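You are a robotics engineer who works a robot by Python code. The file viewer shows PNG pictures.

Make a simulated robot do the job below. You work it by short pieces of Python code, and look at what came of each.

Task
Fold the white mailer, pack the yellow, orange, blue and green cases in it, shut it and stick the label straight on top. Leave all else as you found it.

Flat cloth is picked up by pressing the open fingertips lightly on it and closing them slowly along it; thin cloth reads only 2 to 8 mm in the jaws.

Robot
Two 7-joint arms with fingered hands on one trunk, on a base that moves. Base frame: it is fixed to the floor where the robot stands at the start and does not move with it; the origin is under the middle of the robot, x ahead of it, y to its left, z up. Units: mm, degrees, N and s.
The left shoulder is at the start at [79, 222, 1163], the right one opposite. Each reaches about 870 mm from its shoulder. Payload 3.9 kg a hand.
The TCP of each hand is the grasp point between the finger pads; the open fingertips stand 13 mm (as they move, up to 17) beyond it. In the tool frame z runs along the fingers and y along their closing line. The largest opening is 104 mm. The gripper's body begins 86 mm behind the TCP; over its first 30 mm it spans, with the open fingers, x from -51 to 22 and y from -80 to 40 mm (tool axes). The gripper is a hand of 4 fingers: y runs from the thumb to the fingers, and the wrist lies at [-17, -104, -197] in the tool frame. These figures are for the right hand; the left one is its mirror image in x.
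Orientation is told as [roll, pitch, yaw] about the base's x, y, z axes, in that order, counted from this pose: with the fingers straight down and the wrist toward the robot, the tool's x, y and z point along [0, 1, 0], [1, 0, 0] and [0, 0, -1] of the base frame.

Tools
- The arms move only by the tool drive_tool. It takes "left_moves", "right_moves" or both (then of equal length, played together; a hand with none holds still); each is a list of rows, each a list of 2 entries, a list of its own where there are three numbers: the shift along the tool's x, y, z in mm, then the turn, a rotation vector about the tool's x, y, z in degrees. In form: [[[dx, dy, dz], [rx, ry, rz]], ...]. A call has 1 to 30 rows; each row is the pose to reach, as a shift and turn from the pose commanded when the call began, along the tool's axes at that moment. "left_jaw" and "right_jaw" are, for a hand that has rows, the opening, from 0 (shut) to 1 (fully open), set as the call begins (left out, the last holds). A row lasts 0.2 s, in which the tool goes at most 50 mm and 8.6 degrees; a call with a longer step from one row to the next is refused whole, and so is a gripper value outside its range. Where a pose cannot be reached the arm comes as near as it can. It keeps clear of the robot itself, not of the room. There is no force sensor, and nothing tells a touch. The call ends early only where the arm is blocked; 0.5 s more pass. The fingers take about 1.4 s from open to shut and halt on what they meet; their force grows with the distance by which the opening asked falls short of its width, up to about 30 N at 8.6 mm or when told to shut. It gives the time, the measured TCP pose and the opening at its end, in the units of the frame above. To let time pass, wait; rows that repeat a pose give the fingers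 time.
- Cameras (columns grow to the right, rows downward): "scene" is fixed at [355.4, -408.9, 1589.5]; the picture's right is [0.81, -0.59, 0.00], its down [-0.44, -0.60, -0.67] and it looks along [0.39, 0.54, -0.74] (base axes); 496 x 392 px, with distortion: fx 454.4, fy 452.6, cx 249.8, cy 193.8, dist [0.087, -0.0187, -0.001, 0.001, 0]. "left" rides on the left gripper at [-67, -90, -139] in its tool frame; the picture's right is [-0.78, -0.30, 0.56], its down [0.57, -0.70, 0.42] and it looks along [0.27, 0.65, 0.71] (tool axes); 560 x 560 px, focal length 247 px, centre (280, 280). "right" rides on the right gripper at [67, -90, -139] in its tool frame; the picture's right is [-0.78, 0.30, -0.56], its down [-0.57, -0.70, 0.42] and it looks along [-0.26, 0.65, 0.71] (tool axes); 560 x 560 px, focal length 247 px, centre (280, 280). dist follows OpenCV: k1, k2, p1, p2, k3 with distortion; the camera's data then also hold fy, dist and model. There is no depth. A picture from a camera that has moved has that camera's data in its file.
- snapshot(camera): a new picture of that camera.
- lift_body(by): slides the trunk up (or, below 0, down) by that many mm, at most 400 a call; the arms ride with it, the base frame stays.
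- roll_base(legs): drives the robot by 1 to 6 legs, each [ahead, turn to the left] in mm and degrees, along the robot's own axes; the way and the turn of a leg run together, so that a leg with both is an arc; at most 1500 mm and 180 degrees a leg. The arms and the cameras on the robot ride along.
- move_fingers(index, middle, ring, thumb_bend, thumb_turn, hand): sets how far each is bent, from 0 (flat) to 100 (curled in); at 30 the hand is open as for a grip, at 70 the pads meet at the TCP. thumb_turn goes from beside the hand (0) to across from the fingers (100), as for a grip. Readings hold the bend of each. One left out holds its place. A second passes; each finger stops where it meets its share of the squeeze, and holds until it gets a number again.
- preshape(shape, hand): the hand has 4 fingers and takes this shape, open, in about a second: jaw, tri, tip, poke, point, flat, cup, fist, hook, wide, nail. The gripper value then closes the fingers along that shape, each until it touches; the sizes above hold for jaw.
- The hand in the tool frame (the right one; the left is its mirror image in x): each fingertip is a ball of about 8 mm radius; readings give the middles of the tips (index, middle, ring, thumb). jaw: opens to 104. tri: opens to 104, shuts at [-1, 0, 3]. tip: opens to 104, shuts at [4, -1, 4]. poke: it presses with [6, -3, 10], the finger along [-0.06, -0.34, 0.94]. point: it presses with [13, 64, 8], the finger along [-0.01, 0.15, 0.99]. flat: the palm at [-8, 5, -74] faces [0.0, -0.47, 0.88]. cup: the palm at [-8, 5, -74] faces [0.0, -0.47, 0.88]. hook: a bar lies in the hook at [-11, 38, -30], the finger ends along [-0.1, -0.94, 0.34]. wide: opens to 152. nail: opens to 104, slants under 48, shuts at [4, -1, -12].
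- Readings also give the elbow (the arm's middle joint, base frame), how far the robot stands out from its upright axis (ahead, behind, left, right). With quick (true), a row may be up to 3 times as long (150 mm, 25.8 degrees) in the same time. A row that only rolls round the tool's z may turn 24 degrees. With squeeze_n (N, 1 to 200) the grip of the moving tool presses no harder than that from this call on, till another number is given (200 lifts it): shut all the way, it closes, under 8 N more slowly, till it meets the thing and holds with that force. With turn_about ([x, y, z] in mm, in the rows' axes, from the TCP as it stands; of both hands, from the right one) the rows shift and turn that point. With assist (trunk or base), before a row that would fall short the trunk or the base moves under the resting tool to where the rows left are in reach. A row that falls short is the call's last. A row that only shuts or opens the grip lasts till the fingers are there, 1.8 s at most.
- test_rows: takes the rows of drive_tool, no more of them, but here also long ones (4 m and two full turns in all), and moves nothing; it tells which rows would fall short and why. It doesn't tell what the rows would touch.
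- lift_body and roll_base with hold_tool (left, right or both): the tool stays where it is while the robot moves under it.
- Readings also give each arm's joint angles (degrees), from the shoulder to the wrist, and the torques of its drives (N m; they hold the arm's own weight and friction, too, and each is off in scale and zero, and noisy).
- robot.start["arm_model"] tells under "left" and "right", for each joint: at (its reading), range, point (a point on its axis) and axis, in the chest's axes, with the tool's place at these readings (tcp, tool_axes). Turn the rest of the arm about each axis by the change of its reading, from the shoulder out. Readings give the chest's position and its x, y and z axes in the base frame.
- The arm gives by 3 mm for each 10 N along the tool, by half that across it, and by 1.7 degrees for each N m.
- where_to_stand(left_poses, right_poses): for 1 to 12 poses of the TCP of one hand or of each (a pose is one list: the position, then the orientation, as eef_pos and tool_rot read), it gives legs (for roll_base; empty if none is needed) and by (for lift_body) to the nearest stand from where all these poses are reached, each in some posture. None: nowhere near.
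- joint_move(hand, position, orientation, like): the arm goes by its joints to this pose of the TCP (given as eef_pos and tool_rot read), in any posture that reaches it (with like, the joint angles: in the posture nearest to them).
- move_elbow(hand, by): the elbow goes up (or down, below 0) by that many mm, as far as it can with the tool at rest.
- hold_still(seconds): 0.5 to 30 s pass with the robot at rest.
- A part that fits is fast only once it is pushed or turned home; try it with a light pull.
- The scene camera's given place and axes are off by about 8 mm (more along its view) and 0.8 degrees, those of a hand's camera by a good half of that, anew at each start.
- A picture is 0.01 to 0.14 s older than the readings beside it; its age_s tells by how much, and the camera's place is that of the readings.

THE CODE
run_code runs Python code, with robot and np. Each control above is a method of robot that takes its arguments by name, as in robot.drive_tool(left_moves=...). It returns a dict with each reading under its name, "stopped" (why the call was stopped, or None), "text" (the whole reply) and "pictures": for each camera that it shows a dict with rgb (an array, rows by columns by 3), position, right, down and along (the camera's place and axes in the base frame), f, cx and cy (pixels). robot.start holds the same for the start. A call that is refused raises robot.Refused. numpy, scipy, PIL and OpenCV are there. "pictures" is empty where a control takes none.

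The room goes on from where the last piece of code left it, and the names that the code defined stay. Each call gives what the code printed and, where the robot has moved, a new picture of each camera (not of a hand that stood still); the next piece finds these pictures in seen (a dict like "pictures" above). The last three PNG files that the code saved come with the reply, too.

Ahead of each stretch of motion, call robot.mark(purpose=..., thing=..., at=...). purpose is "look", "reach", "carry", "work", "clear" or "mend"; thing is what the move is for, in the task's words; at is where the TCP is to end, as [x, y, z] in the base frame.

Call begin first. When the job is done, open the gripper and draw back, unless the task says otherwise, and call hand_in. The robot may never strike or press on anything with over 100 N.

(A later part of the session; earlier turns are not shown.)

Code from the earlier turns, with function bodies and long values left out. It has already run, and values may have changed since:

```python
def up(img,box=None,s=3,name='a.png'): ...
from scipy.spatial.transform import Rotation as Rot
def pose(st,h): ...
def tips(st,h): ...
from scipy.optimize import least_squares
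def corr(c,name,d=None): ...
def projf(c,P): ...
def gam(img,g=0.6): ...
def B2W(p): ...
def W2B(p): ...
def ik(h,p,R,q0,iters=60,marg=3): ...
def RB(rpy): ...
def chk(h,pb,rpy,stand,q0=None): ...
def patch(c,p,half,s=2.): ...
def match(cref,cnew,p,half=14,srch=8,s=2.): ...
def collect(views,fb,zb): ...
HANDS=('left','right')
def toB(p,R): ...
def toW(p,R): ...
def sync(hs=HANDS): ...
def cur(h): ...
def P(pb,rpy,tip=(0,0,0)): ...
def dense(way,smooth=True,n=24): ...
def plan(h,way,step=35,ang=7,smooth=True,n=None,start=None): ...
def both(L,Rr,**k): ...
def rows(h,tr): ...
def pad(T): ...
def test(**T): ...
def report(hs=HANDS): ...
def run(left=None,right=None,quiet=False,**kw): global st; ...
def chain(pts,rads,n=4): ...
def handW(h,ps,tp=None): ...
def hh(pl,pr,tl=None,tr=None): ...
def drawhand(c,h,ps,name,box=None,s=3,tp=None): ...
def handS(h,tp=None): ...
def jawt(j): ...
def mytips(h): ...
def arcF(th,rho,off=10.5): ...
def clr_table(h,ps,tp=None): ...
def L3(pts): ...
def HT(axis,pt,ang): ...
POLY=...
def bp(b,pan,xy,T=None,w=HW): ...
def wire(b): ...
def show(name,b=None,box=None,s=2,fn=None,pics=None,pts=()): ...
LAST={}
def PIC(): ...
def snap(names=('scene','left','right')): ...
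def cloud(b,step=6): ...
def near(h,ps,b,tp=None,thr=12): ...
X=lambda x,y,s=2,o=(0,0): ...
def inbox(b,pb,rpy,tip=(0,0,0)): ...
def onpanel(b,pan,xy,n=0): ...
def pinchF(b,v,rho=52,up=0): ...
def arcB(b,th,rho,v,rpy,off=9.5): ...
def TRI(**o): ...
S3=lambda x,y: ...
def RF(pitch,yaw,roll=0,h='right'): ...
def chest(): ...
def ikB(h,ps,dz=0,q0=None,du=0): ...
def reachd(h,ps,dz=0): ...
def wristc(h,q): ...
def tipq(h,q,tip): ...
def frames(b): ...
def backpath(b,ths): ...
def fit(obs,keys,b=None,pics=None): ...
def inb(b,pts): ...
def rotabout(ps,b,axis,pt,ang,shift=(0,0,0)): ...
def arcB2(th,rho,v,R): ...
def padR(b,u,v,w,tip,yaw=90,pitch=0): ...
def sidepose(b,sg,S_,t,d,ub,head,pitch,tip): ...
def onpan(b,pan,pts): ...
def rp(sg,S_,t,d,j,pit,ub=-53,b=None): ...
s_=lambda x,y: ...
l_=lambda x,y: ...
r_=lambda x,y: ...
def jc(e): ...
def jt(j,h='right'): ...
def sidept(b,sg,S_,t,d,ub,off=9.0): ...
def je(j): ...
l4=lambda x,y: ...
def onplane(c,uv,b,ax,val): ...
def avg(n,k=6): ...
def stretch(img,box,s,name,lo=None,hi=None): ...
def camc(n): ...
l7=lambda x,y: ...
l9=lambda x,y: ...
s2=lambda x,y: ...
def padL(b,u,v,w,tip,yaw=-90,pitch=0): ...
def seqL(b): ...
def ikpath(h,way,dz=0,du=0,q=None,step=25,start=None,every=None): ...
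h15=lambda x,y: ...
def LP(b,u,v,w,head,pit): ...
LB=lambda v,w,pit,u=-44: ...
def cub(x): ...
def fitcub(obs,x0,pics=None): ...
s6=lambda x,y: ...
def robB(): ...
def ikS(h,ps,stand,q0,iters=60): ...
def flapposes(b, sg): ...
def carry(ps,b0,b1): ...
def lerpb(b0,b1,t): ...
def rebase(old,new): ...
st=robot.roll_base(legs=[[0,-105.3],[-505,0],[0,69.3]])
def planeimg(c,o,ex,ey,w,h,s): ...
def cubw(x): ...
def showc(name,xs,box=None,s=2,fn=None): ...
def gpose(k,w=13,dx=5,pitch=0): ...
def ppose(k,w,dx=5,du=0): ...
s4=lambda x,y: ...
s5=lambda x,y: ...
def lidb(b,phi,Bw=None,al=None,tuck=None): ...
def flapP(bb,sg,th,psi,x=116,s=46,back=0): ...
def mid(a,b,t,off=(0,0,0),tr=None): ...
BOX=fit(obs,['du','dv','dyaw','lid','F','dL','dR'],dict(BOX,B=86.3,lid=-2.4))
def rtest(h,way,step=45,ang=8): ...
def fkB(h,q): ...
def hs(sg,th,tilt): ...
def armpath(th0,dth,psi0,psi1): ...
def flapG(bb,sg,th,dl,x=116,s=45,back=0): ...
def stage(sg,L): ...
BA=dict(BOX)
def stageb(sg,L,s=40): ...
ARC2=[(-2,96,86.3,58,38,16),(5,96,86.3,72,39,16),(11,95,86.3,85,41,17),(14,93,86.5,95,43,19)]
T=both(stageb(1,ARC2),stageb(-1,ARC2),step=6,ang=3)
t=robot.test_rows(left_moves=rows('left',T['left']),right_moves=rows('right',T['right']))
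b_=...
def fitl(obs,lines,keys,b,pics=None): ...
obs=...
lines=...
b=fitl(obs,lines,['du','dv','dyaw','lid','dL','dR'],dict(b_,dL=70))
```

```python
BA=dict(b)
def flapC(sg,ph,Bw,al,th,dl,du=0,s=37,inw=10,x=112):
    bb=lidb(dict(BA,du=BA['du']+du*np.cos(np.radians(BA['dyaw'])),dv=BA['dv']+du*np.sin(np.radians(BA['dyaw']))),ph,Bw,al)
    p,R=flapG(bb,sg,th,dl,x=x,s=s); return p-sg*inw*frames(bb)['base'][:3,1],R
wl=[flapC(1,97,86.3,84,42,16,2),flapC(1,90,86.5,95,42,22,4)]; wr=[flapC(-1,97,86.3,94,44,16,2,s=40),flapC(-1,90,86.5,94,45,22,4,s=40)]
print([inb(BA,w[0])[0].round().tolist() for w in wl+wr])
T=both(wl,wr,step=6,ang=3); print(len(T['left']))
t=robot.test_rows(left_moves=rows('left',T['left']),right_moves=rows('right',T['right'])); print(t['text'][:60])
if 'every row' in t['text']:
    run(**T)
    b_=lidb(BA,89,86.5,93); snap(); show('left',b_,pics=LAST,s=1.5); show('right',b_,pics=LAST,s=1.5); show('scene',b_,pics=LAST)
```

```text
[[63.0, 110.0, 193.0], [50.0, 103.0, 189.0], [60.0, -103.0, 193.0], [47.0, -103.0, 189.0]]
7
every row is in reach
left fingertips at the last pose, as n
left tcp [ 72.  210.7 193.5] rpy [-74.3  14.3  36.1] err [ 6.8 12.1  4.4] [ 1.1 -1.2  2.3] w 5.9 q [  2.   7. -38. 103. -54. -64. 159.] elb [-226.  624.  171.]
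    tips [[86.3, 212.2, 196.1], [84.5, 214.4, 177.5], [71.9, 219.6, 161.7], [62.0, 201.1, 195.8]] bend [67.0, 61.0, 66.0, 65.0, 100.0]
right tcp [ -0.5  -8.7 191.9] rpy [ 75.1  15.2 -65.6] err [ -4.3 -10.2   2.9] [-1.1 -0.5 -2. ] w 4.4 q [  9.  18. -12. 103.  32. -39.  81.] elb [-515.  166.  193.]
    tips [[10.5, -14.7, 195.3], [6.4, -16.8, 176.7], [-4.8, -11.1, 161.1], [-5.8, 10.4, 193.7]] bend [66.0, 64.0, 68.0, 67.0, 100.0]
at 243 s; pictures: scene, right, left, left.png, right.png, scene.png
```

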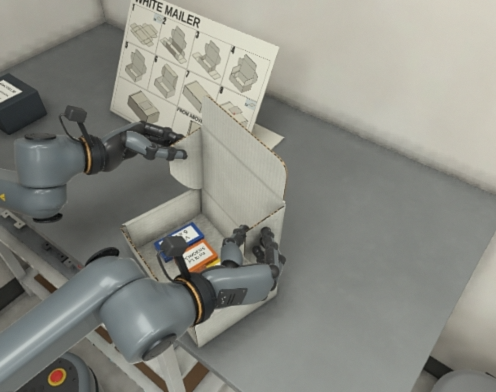

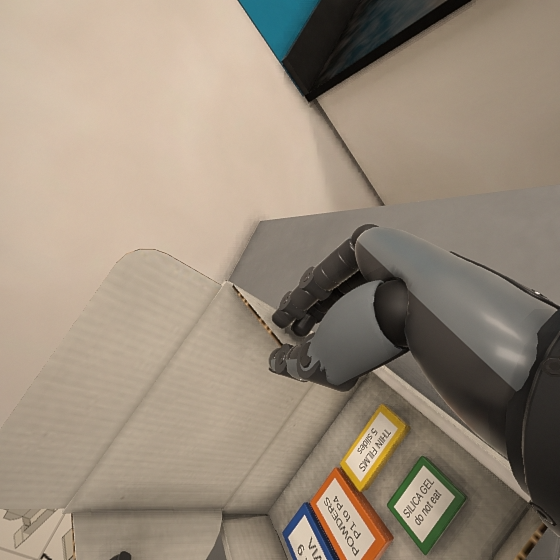

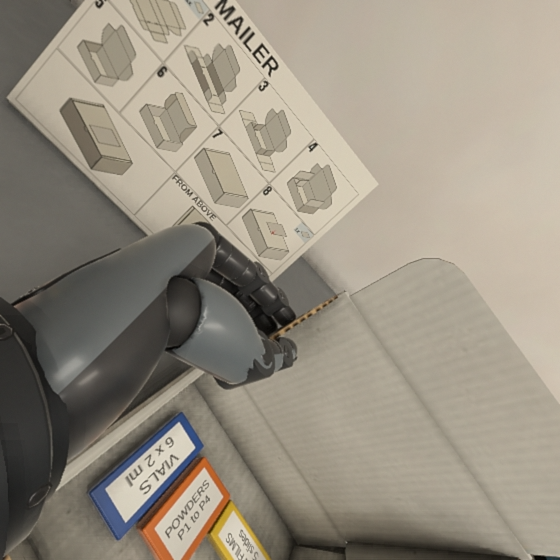

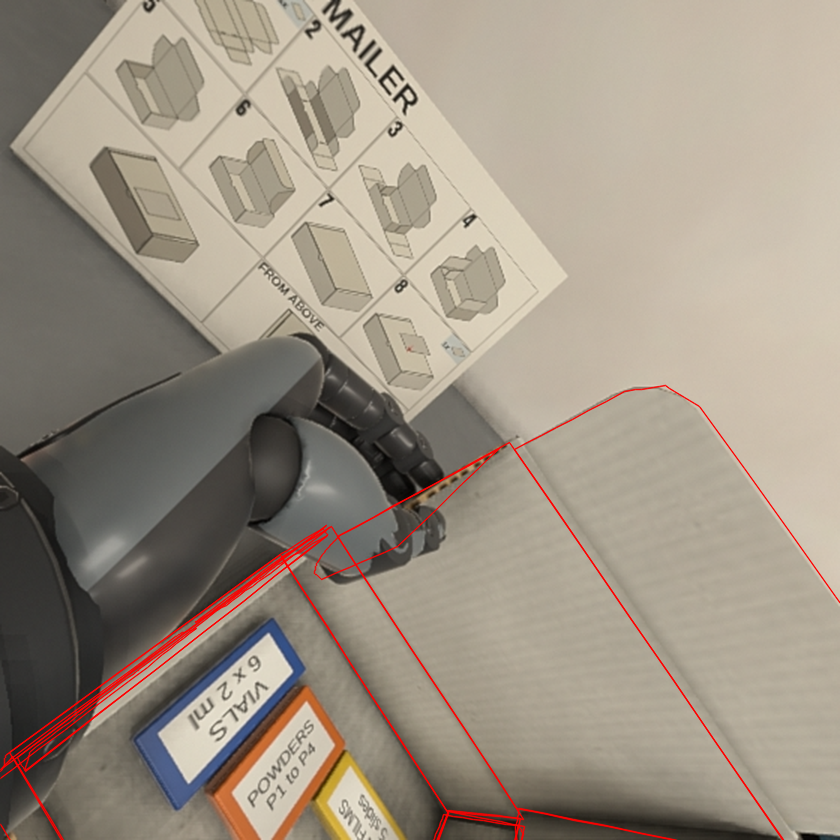

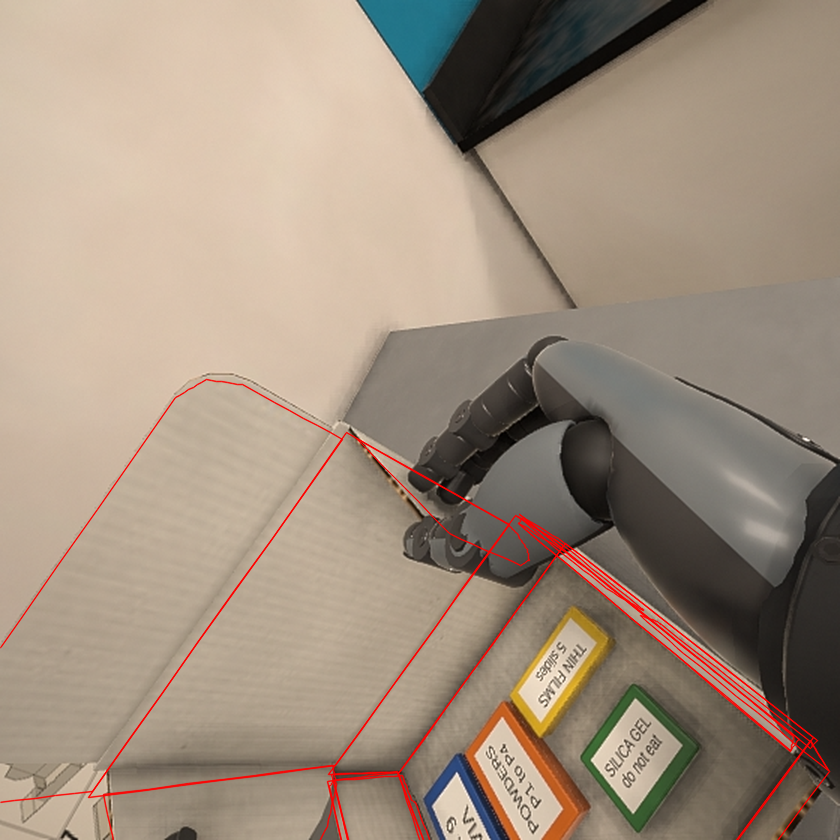

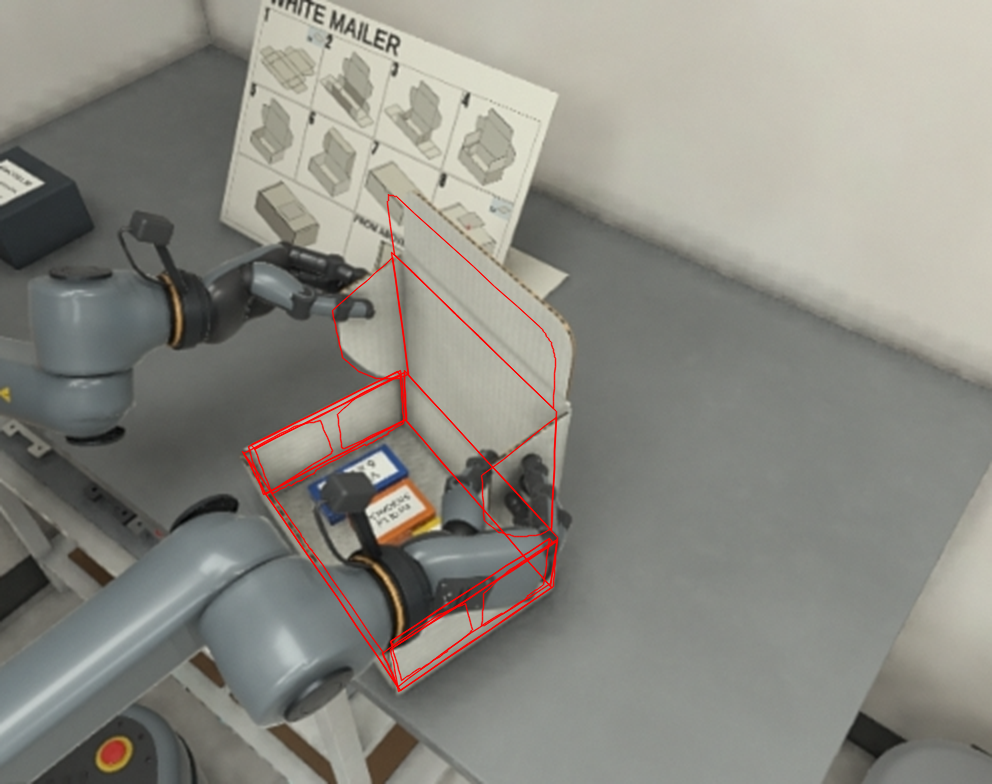

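```python
obs=[('scene','lid',(315,114),X(404,254)),('scene','lid',(315,-114),X(569,403)),('scene','F',(-157,122.7),X(243,453)),('scene','SR',(-82.5,-125.2),X(398,693)),('scene','SR',(82.5,-125.2),X(554,590)),
('left','lid',(315,114),h15(517,437)),('right','lid',(315,-114),h15(342,422)),('right','lid',(315,114),h15(97,763))]
lines=[('left','dL',(308.5,114),(286,180),h15(412,503)),('right','dR',(308.5,-114),(286,-180),h15(420,517)),('scene','dR',(308.5,-114),(286,-180),X(512,452))]
b=fitl(obs,lines,['du','dv','dyaw','lid','dL','dR'],dict(b_,dL=80))
for h,k in (('left','dL'),('right','dR')):
    p,R=toB(*pose(st,h)); print(h,onpan(b,k,W2B(tips(st,h))).round().tolist(),onpan(b,k,p+R[:,2]*3.5).round(1),inb(b,p),inb(b,cur(h)[0]))
show('right',b,box=(0,400,330,560),pics=LAST,s=3); show('scene',b,box=(110,90,310,360),s=3.5,pics=LAST); up(gam(LAST['left']['rgb'],1),(150,260,380,420),4,'a.png')
```

```text
{'du': -13.5, 'dv': 112.8, 'dyaw': -16.8, 'lid': -0.3, 'dL': 83.2, 'dR': 97.3} phi 93.8 res [3.4 1.8 0.5 0.2 0.8 1.7 0.8 1.4 0.  0.3 1.7]
left [[275.0, 142.0, -6.0], [256.0, 143.0, -7.0], [240.0, 156.0, -7.0], [273.0, 160.0, 14.0]] [[270.7 151.2   3. ]] [[ 53.6 118.4 193.5]] [[ 50.6 104.8 189.1]]
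right [[274.0, -147.0, -5.0], [255.0, -149.0, -8.0], [238.0, -160.0, -7.0], [271.0, -172.0, 12.0]] [[ 268.7 -157.4   -1. ]] [[  47.5 -112.6  191.9]] [[  48.6 -101.6  189. ]]
at 243 s; pictures: right.png, scene.png, a.png
```

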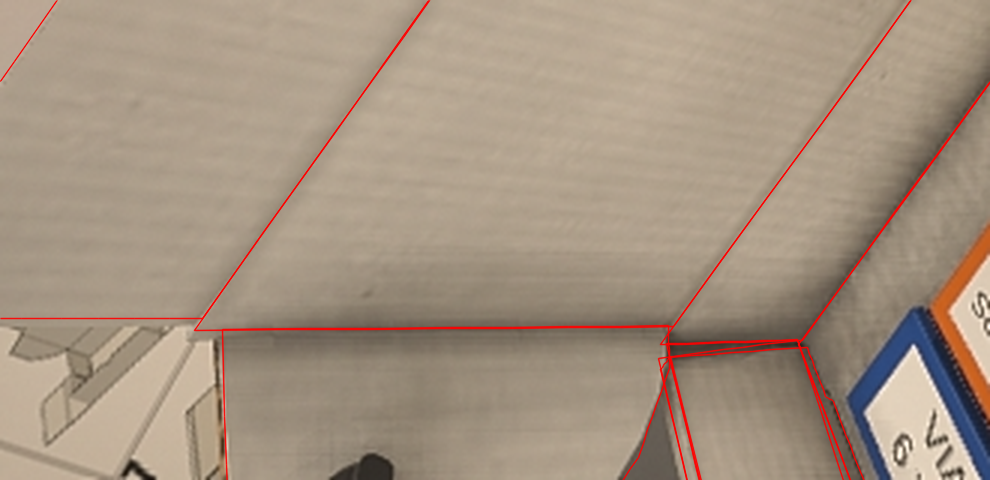

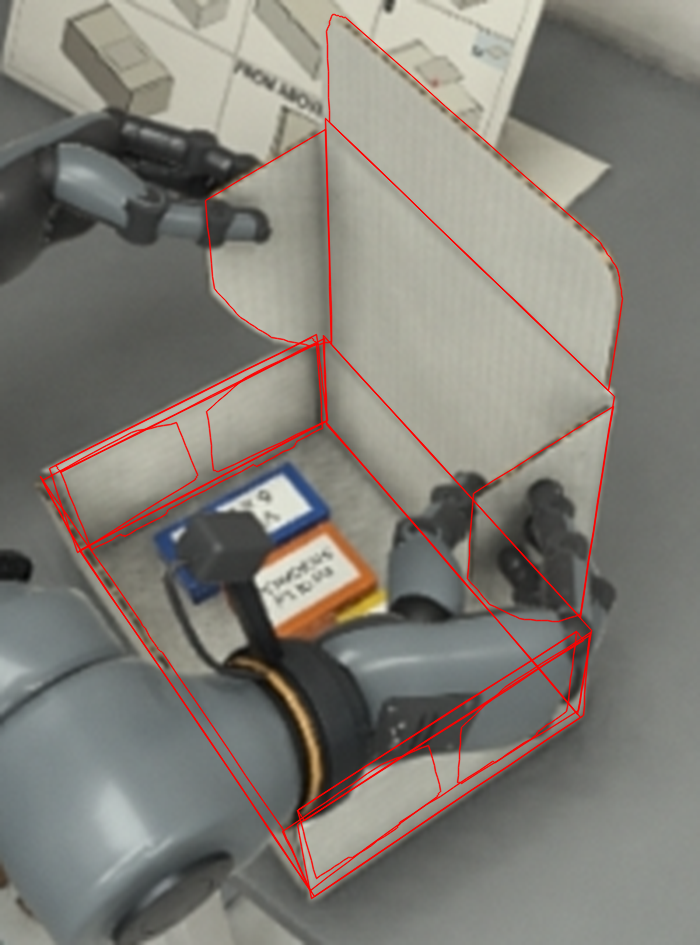

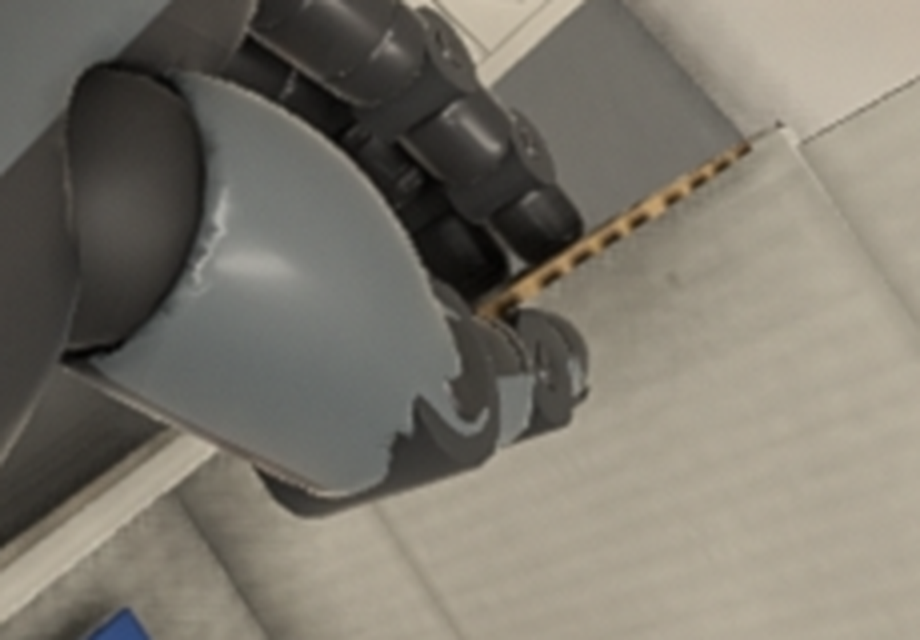

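```python
import inspect
BA=dict(b); BOX=dict(b)
snap()
report()
show('scene',b,(100,60,400,330),3,pics=LAST); show('left',b,None,2,pics=LAST); show('right',b,None,2,pics=LAST)
```

```text
left tcp [ 72.  210.7 193.5] rpy [-74.3  14.3  36.1] err [ 6.8 12.1  4.4] [ 1.1 -1.2  2.3] w 5.9 q [  2.   7. -38. 103. -54. -64. 159.] elb [-226.  624.  171.]
    tips [[86.3, 212.2, 196.1], [84.5, 214.4, 177.5], [71.9, 219.6, 161.7], [62.0, 201.1, 195.8]] bend [67.0, 61.0, 66.0, 65.0, 100.0]
right tcp [ -0.5  -8.7 191.9] rpy [ 75.1  15.2 -65.6] err [ -4.3 -10.2   2.9] [-1.1 -0.5 -2. ] w 4.4 q [  9.  18. -12. 103.  32. -39.  81.] elb [-515.  166.  193.]
    tips [[10.5, -14.7, 195.3], [6.4, -16.8, 176.7], [-4.8, -11.1, 161.1], [-5.8, 10.4, 193.7]] bend [66.0, 64.0, 68.0, 67.0, 100.0]
at 243 s; pictures: scene.png, left.png, right.png
```

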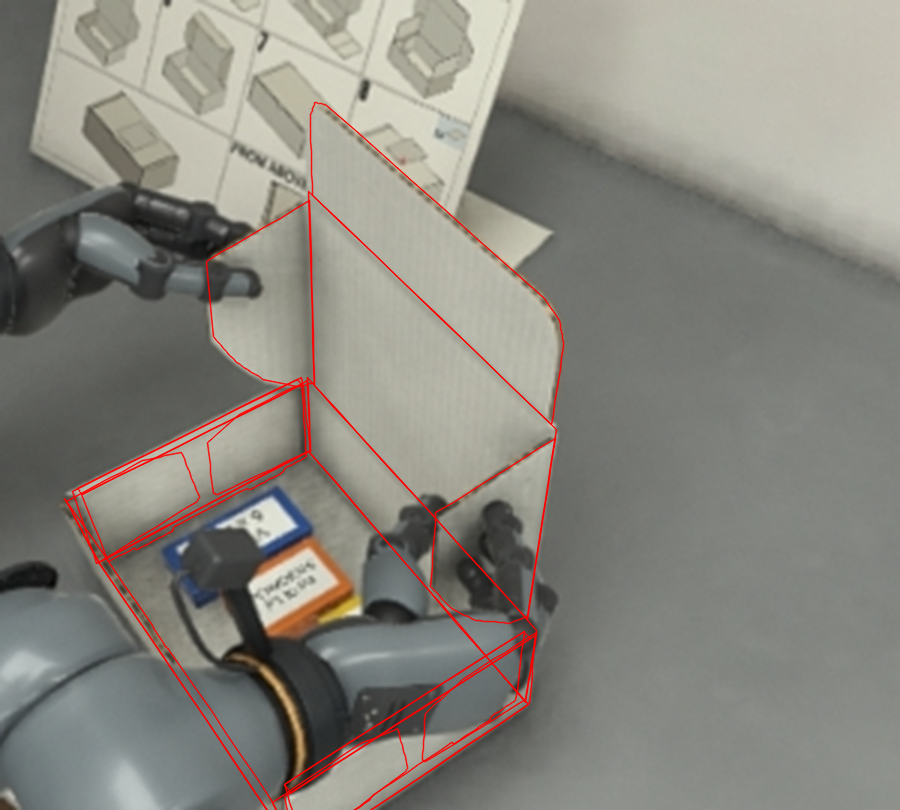

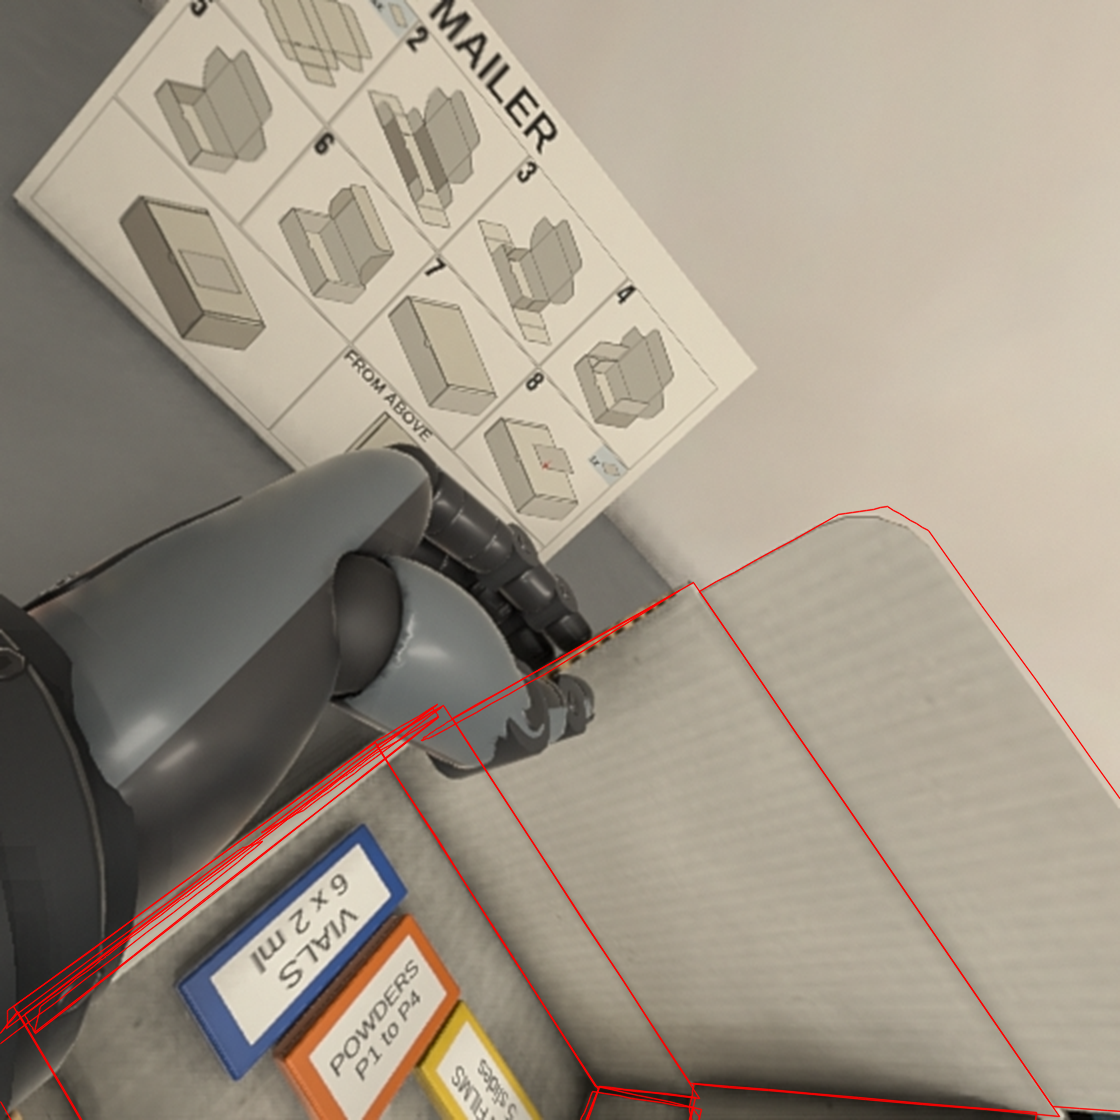

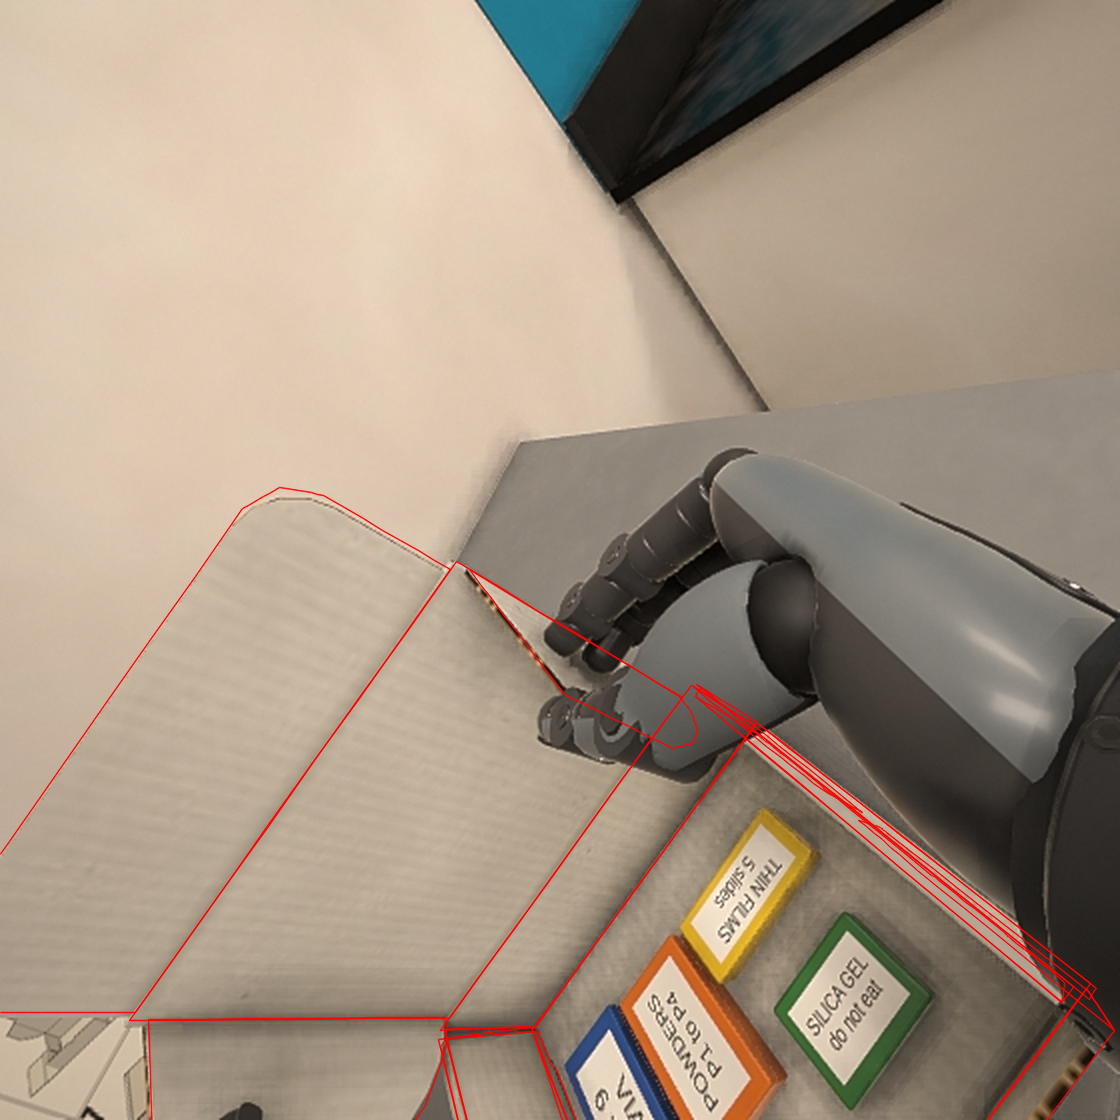

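```python
G0=frames(b)['base']
def act(h): return toB(*pose(st,h))
PL={h:onpan(b,'lid',act(h)[0])[0] for h in HANDS}; print(PL)
def shiftb(b,du=0,dv=0):
    c,s=np.cos(np.radians(b['dyaw'])),np.sin(np.radians(b['dyaw'])); return dict(b,du=b['du']+du*c-dv*s,dv=b['dv']+du*s+dv*c)
R0h={h:cur(h)[1] for h in HANDS}
def pinchpose(h,phi,Bw,du,vv,dw=-2,pitch=0):
    bb=lidb(shiftb(b,du),phi,Bw); p=(frames(bb)['lid']@np.r_[PL[h],1])[:3]; q=inb(b,p)[0]; q[1]=vv; q[2]+=dw
    Rr=Rot.from_rotvec(G0[:3,1]*np.radians(pitch)).as_matrix()@R0h[h]
    return G0[:3,:3]@q+G0[:3,3],Rr
seq=[(88,86.5,0,-3),(80,87,0,-3),(70,88,1,-3),(60,89,4,-3),(48,90,8,-3)]
WL=[pinchpose('left',ph,Bw,du,100,dw) for ph,Bw,du,dw in seq]
WR=[pinchpose('right',ph,Bw,du,-102.5,dw) for ph,Bw,du,dw in seq]
for (ph,Bw,du,dw),l,r in zip(seq,WL,WR):
    bb=lidb(shiftb(b,du),ph,Bw,92)
    la=(l[0]+G0[:3,1]*13,l[1]); ra=(r[0]-G0[:3,1]*10.5,r[1])
    print(ph,inb(b,l[0]).round(1),inb(b,r[0]).round(1),near('left',la,bb,mytips('left')),near('right',ra,bb,mytips('right')),hh(la,ra,mytips('left'),mytips('right')))
print(ikpath('left',WL)); print(ikpath('right',WR))
T=both(WL,WR,step=12); test(**T)
```

```text
{'left': array([271.4, 118.4,  40.6]), 'right': array([ 269.4, -112.6,   46.6])}
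88 [[ 41.8 100.  186.6]] [[  35.9 -102.5  184.4]] {'mid-dL': -2, 'ring-dL': 0, 'thumb-dL': -5, 'idx-dL': -3} {'mid-dR': -3, 'ring-dR': -5, 'thumb-dR': 1, 'idx-dR': -6} (np.float64(182.2), 'thumb', 'thumb')
80 [[ 25.8 100.  179.5]] [[  20.3 -102.5  176.5]] {'mid-dL': -2, 'ring-dL': 0, 'thumb-dL': -6, 'idx-dL': -3} {'mid-dR': -3, 'ring-dR': -4, 'thumb-dR': 0, 'idx-dR': -6} (np.float64(182.2), 'thumb', 'thumb')
70 [[  7.9 100.  167.6]] [[   3.  -102.5  163.7]] {'mid-dL': -2, 'ring-dL': 0, 'thumb-dL': -5, 'idx-dL': -4} {'mid-dR': -3, 'ring-dR': -4, 'thumb-dR': -1, 'idx-dR': -6} (np.float64(182.2), 'thumb', 'thumb')
60 [[ -5.6 100.  152.9]] [[  -9.8 -102.5  148.2]] {'mid-dL': -2, 'ring-dL': 0, 'thumb-dL': -3, 'idx-dL': -4} {'mid-dR': -3, 'ring-dR': -4, 'thumb-dR': -1, 'idx-dR': -6} (np.float64(182.2), 'thumb', 'thumb')
48 [[-17.5 100.  132.1]] [[ -20.6 -102.5  126.6]] {'mid-dL': -2, 'ring-dL': 0, 'thumb-dL': -2, 'idx-dL': -3} {'ring-eFR': 10, 'ring-SR': 9, 'ring-rR': 10, 'ring-iR': 10, 'mid-dR': -3, 'ring-dR': -2, 'thumb-dR': 0, 'idx-dR': -5} (np.float64(182.2), 'thumb', 'thumb')
[([-4, -3, -34, 101, -60, -55, 154], 0, [-280, 605, 171]), ([-8, -6, -34, 102, -64, -53, 154], 0, [-303, 607, 174]), ([-12, -6, -36, 102, -68, -51, 157], 0, [-320, 616, 175]), ([-15, -6, -36, 101, -71, -50, 160], 0, [-331, 623, 177]), ([-17, -6, -37, 99, -75, -48, 165], 0, [-339, 630, 179])]
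[([8, 19, -13, 104, 35, -39, 80], 0, [-527, 166, 192]), ([5, 20, -13, 106, 36, -38, 80], 0, [-542, 171, 190]), ([2, 21, -14, 108, 37, -36, 79], 0, [-560, 178, 189]), ([-1, 22, -14, 108, 38, -34, 77], 0, [-573, 183, 189]), ([-3, 23, -15, 107, 40, -31, 75], 0, [-583, 187, 189])]
every row is in reach
left fingertips at the last pose, as now bent (base frame): [[558.0, 127.0, 987.0], [556.0, 128.0, 967.0], [542.0, 130.0, 951.0], [537.0, 111.0, 986.0]]
right fingertips at the last pose, as now bent (base frame): [[550.0, -83.0, 981.0], [546.0, -86.0, 962.0], [533.0, -84.0, 947.0], [526.0, -64.0, 980.0]]
at 243 s; pictures: scene
```

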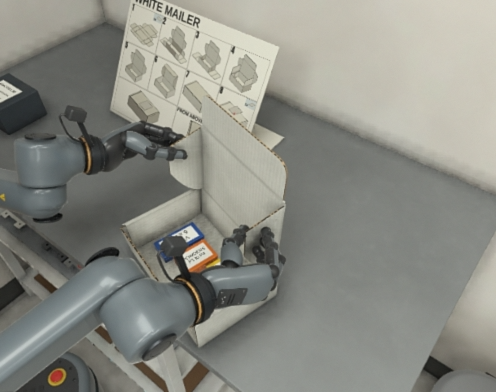

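```python
robot.mark(purpose='work',thing='white mailer lid with its side flaps',at=B2W(WR[2][0]).tolist())
T=both(WL[:3],WR[:3],step=8)
run(**T)
snap()
bb=lidb(shiftb(b,1),70,88,92)
show('scene',bb,(100,60,400,330),3,pics=LAST); show('left',bb,None,2,pics=LAST); show('right',bb,None,2,pics=LAST)
for h in HANDS: print(h,inb(b,act(h)[0]))
```

```text
left tcp [ 24.3 208.1 173.9] rpy [-74.9  15.2  34. ] err [1.3 1.8 6.3] [ 0.1 -0.7  0.4] w 4.5 q [ -3.   7. -43. 104. -59. -64. 164.] elb [-244.  643.  170.]
    tips [[30.0, 208.0, 179.2], [30.2, 208.5, 159.2], [24.3, 216.4, 141.9], [14.8, 199.9, 174.5]] bend [72.0, 67.0, 66.0, 66.0, 100.0]
right tcp [-39.3  14.3 162.3] rpy [ 75.3  16.5 -63.6] err [ 0.8  0.5 -1.4] [ 0.1 -0.1 -0. ] w 0.1 q [  1.  20. -13. 108.  37. -37.  78.] elb [-558.  182.  185.]
    tips [[-32.3, 12.1, 167.2], [-39.8, 14.9, 150.1], [-49.0, 15.9, 133.6], [-41.4, 21.9, 165.0]] bend [71.0, 72.0, 71.0, 68.0, 100.0]
left [[  8.7 102.1 173.9]]
right [[   3.7 -101.8  162.3]]
at 245 s; pictures: scene, right, left, scene.png, left.png, right.png
```

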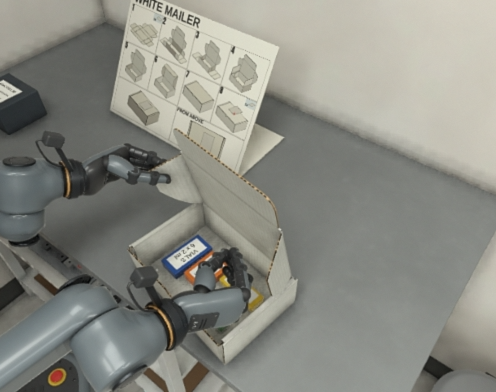

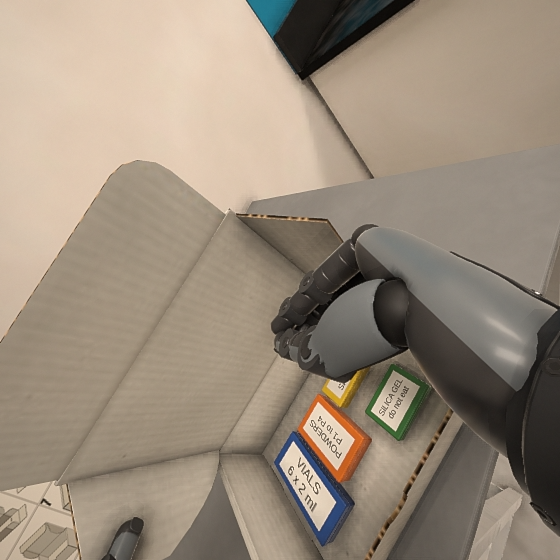

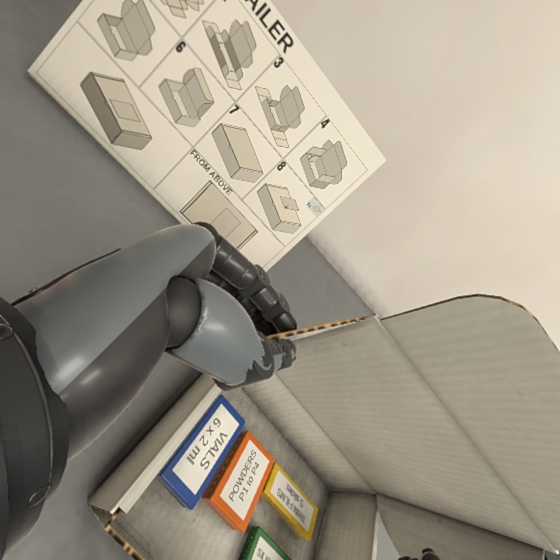

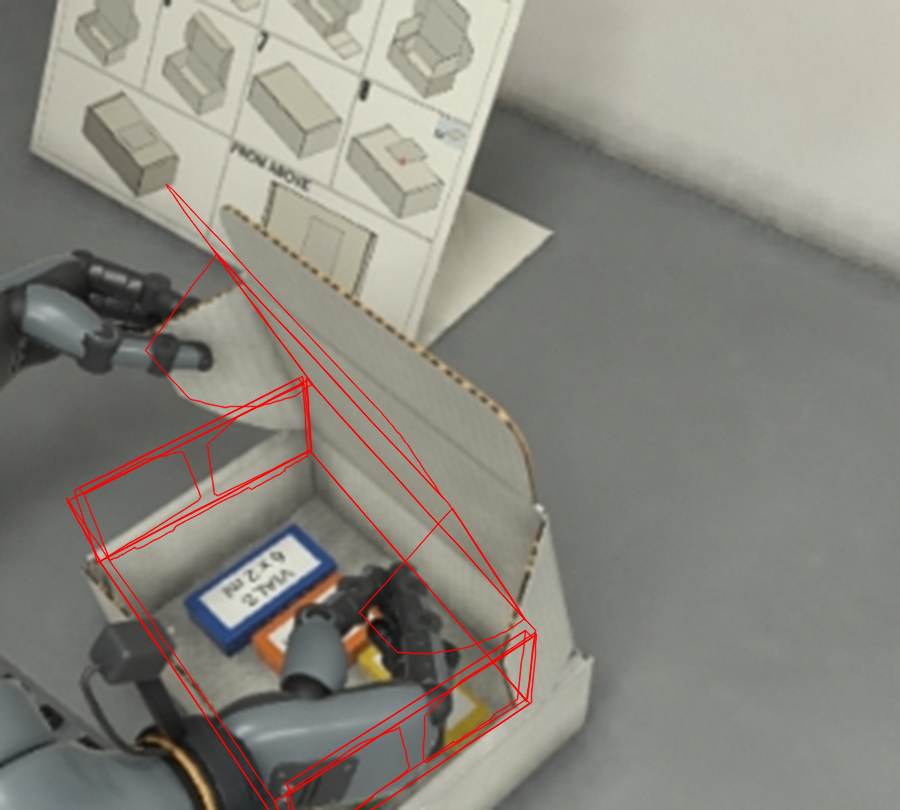

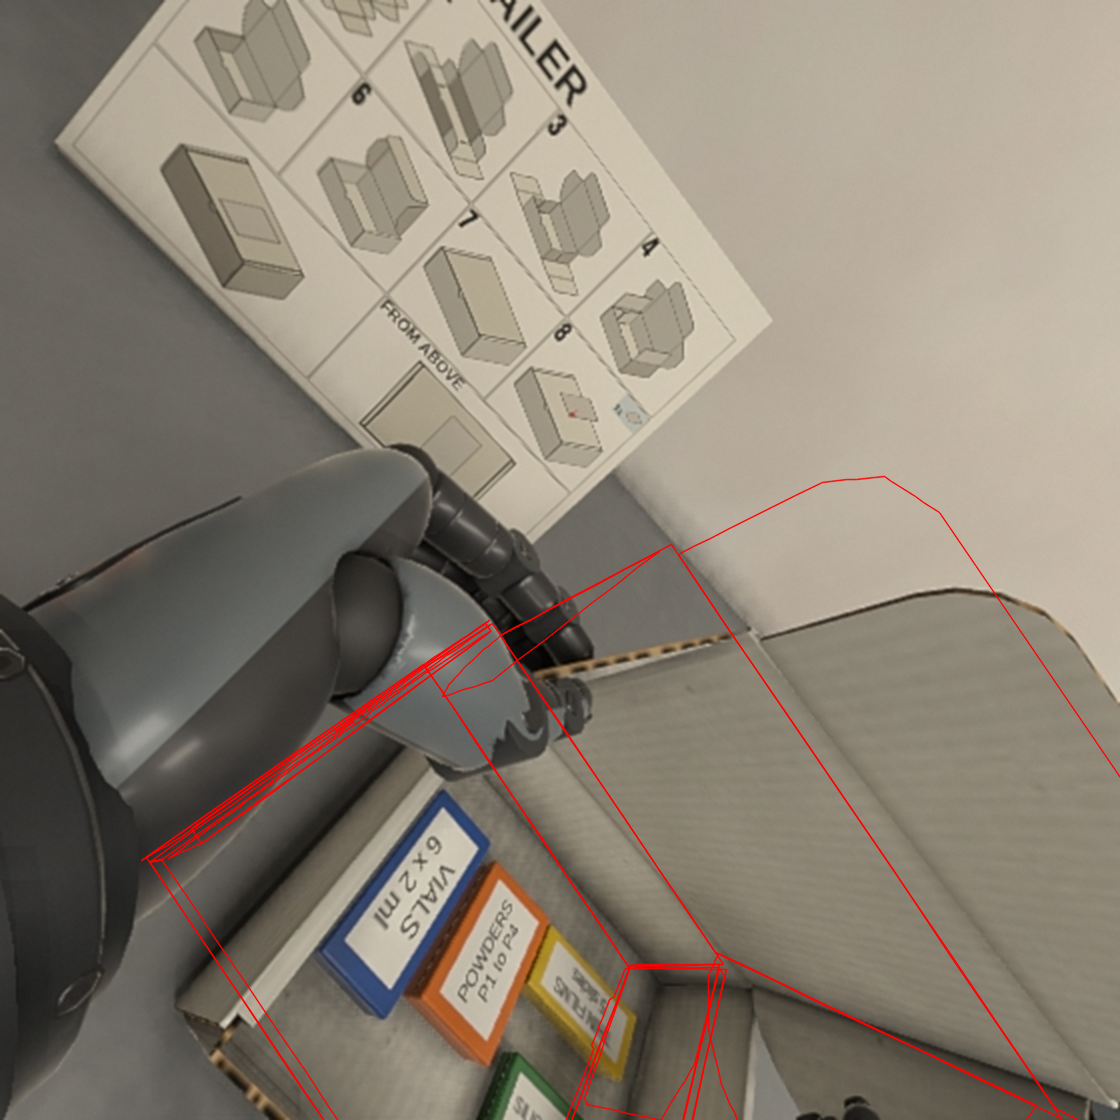

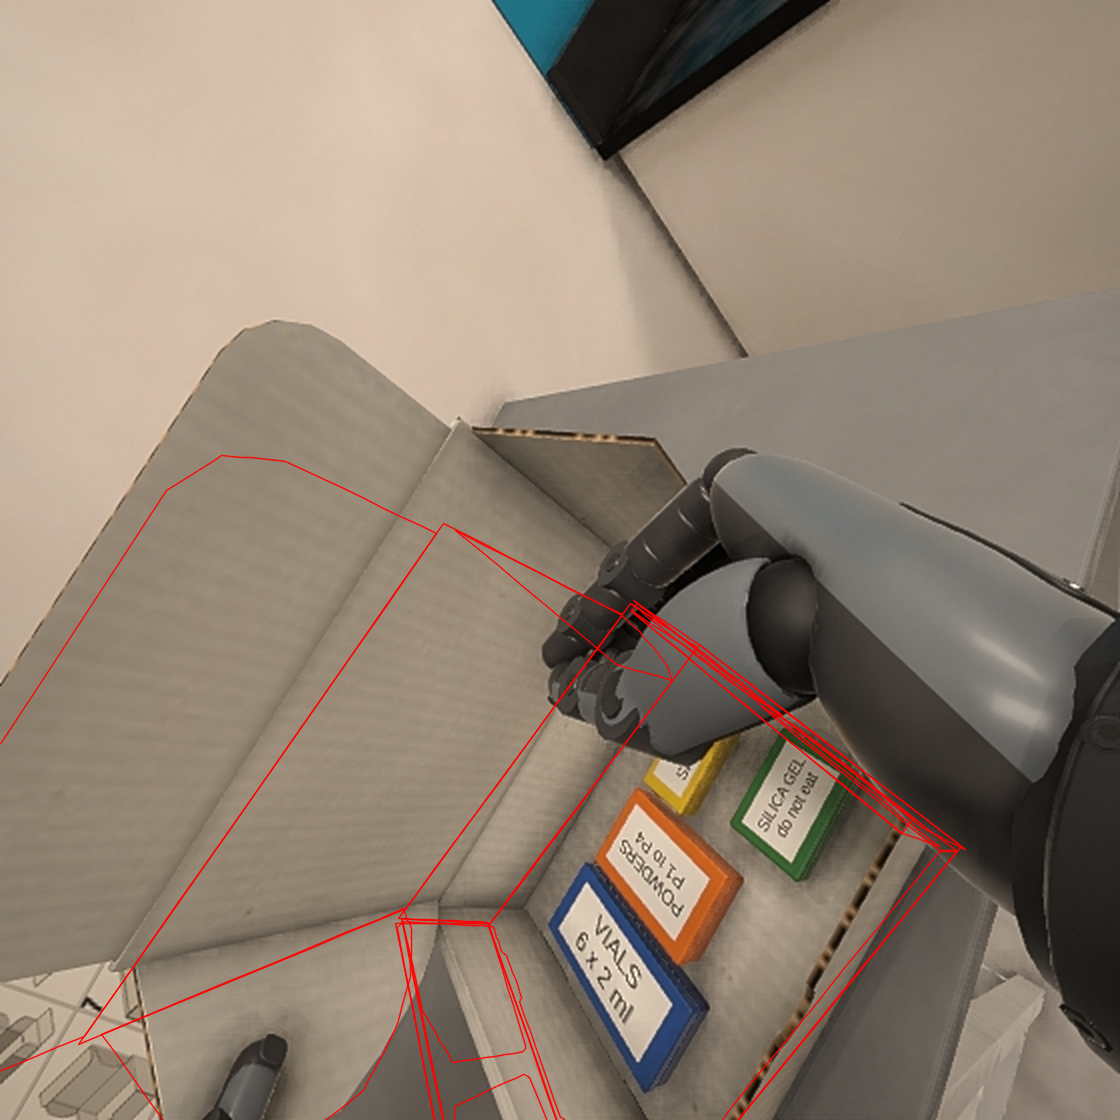

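```python
avg('scene',6); avg('left',3); avg('right',3)
show('scene',None,(110,110,320,380),4,pics=LAST); show('left',None,(60,260,560,560),2.4,pics=LAST); show('right',None,(0,140,480,560),2.4,pics=LAST)
print({k:np.round(v,1).tolist() for k,v in POLY.items()})
```

```text
{'base': [[-81, -125], [81, -125], [81, 125], [-81, 125]], 'F': [[-81.0, -122.7], [-81.0, 122.7], [-157.0, 122.7], [-157.0, 11.0], [-147.0, 0.0], [-157.0, -11.0], [-157.0, -122.7]], 'B': [[81.0, -122.7], [81.0, 122.7], [156.5, 122.7], [156.5, -122.7]], 'lid': [[156.5, -114.0], [156.5, 114.0], [315.0, 114.0], [315.0, -114.0]], 'tuck': [[315, -110], [315, 110], [368, 110], [380, 105], [385, 93], [385, -93], [380, -105], [368, -110]], 'eBL': [[84.0, 122.7], [85.0, 197.0], [88.0, 199.5], [138.5, 199.5], [151.0, 175.0], [154.0, 122.7]], 'eFL': [[-84.0, 122.7], [-85.0, 197.0], [-88.0, 199.5], [-138.5, 199.5], [-151.0, 175.0], [-154.0, 122.7]], 'SL': [[-82.5, 125.2], [82.5, 125.2], [82.5, 201.0], [-82.5, 201.0]], 'rL': [[-79, 201], [79, 201], [79, 207], [-79, 207]], 'iL': [[-79, 207], [79, 207], [76, 280], [58, 280], [56, 283], [30, 283], [28, 280], [-28, 280], [-30, 283], [-56, 283], [-58, 280], [-76, 280]], 'dL': [[159.0, 114.0], [161.0, 127.0], [178.0, 150.0], [200.0, 167.0], [227.0, 180.0], [286.0, 180.0], [308.5, 114.0]], 'eBR': [[84.0, -122.7], [85.0, -197.0], [88.0, -199.5], [138.5, -199.5], [151.0, -175.0], [154.0, -122.7]], 'eFR': [[-84.0, -122.7], [-85.0, -197.0], [-88.0, -199.5], [-138.5, -199.5], [-151.0, -175.0], [-154.0, -122.7]], 'SR': [[-82.5, -125.2], [82.5, -125.2], [82.5, -201.0], [-82.5, -201.0]], 'rR': [[-79, -201], [79, -201], [79, -207], [-79, -207]], 'iR': [[-79, -207], [79, -207], [76, -280], [58, -280], [56, -283], [30, -283], [28, -280], [-28, -280], [-30, -283], [-56, -283], [-58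, -280], [-76, -280]], 'dR': [[159.0, -114.0], [161.0, -127.0], [178.0, -150.0], [200.0, -167.0], [227.0, -180.0], [286.0, -180.0], [308.5, -114.0]]}
at 245 s; pictures: scene.png, left.png, right.png
```

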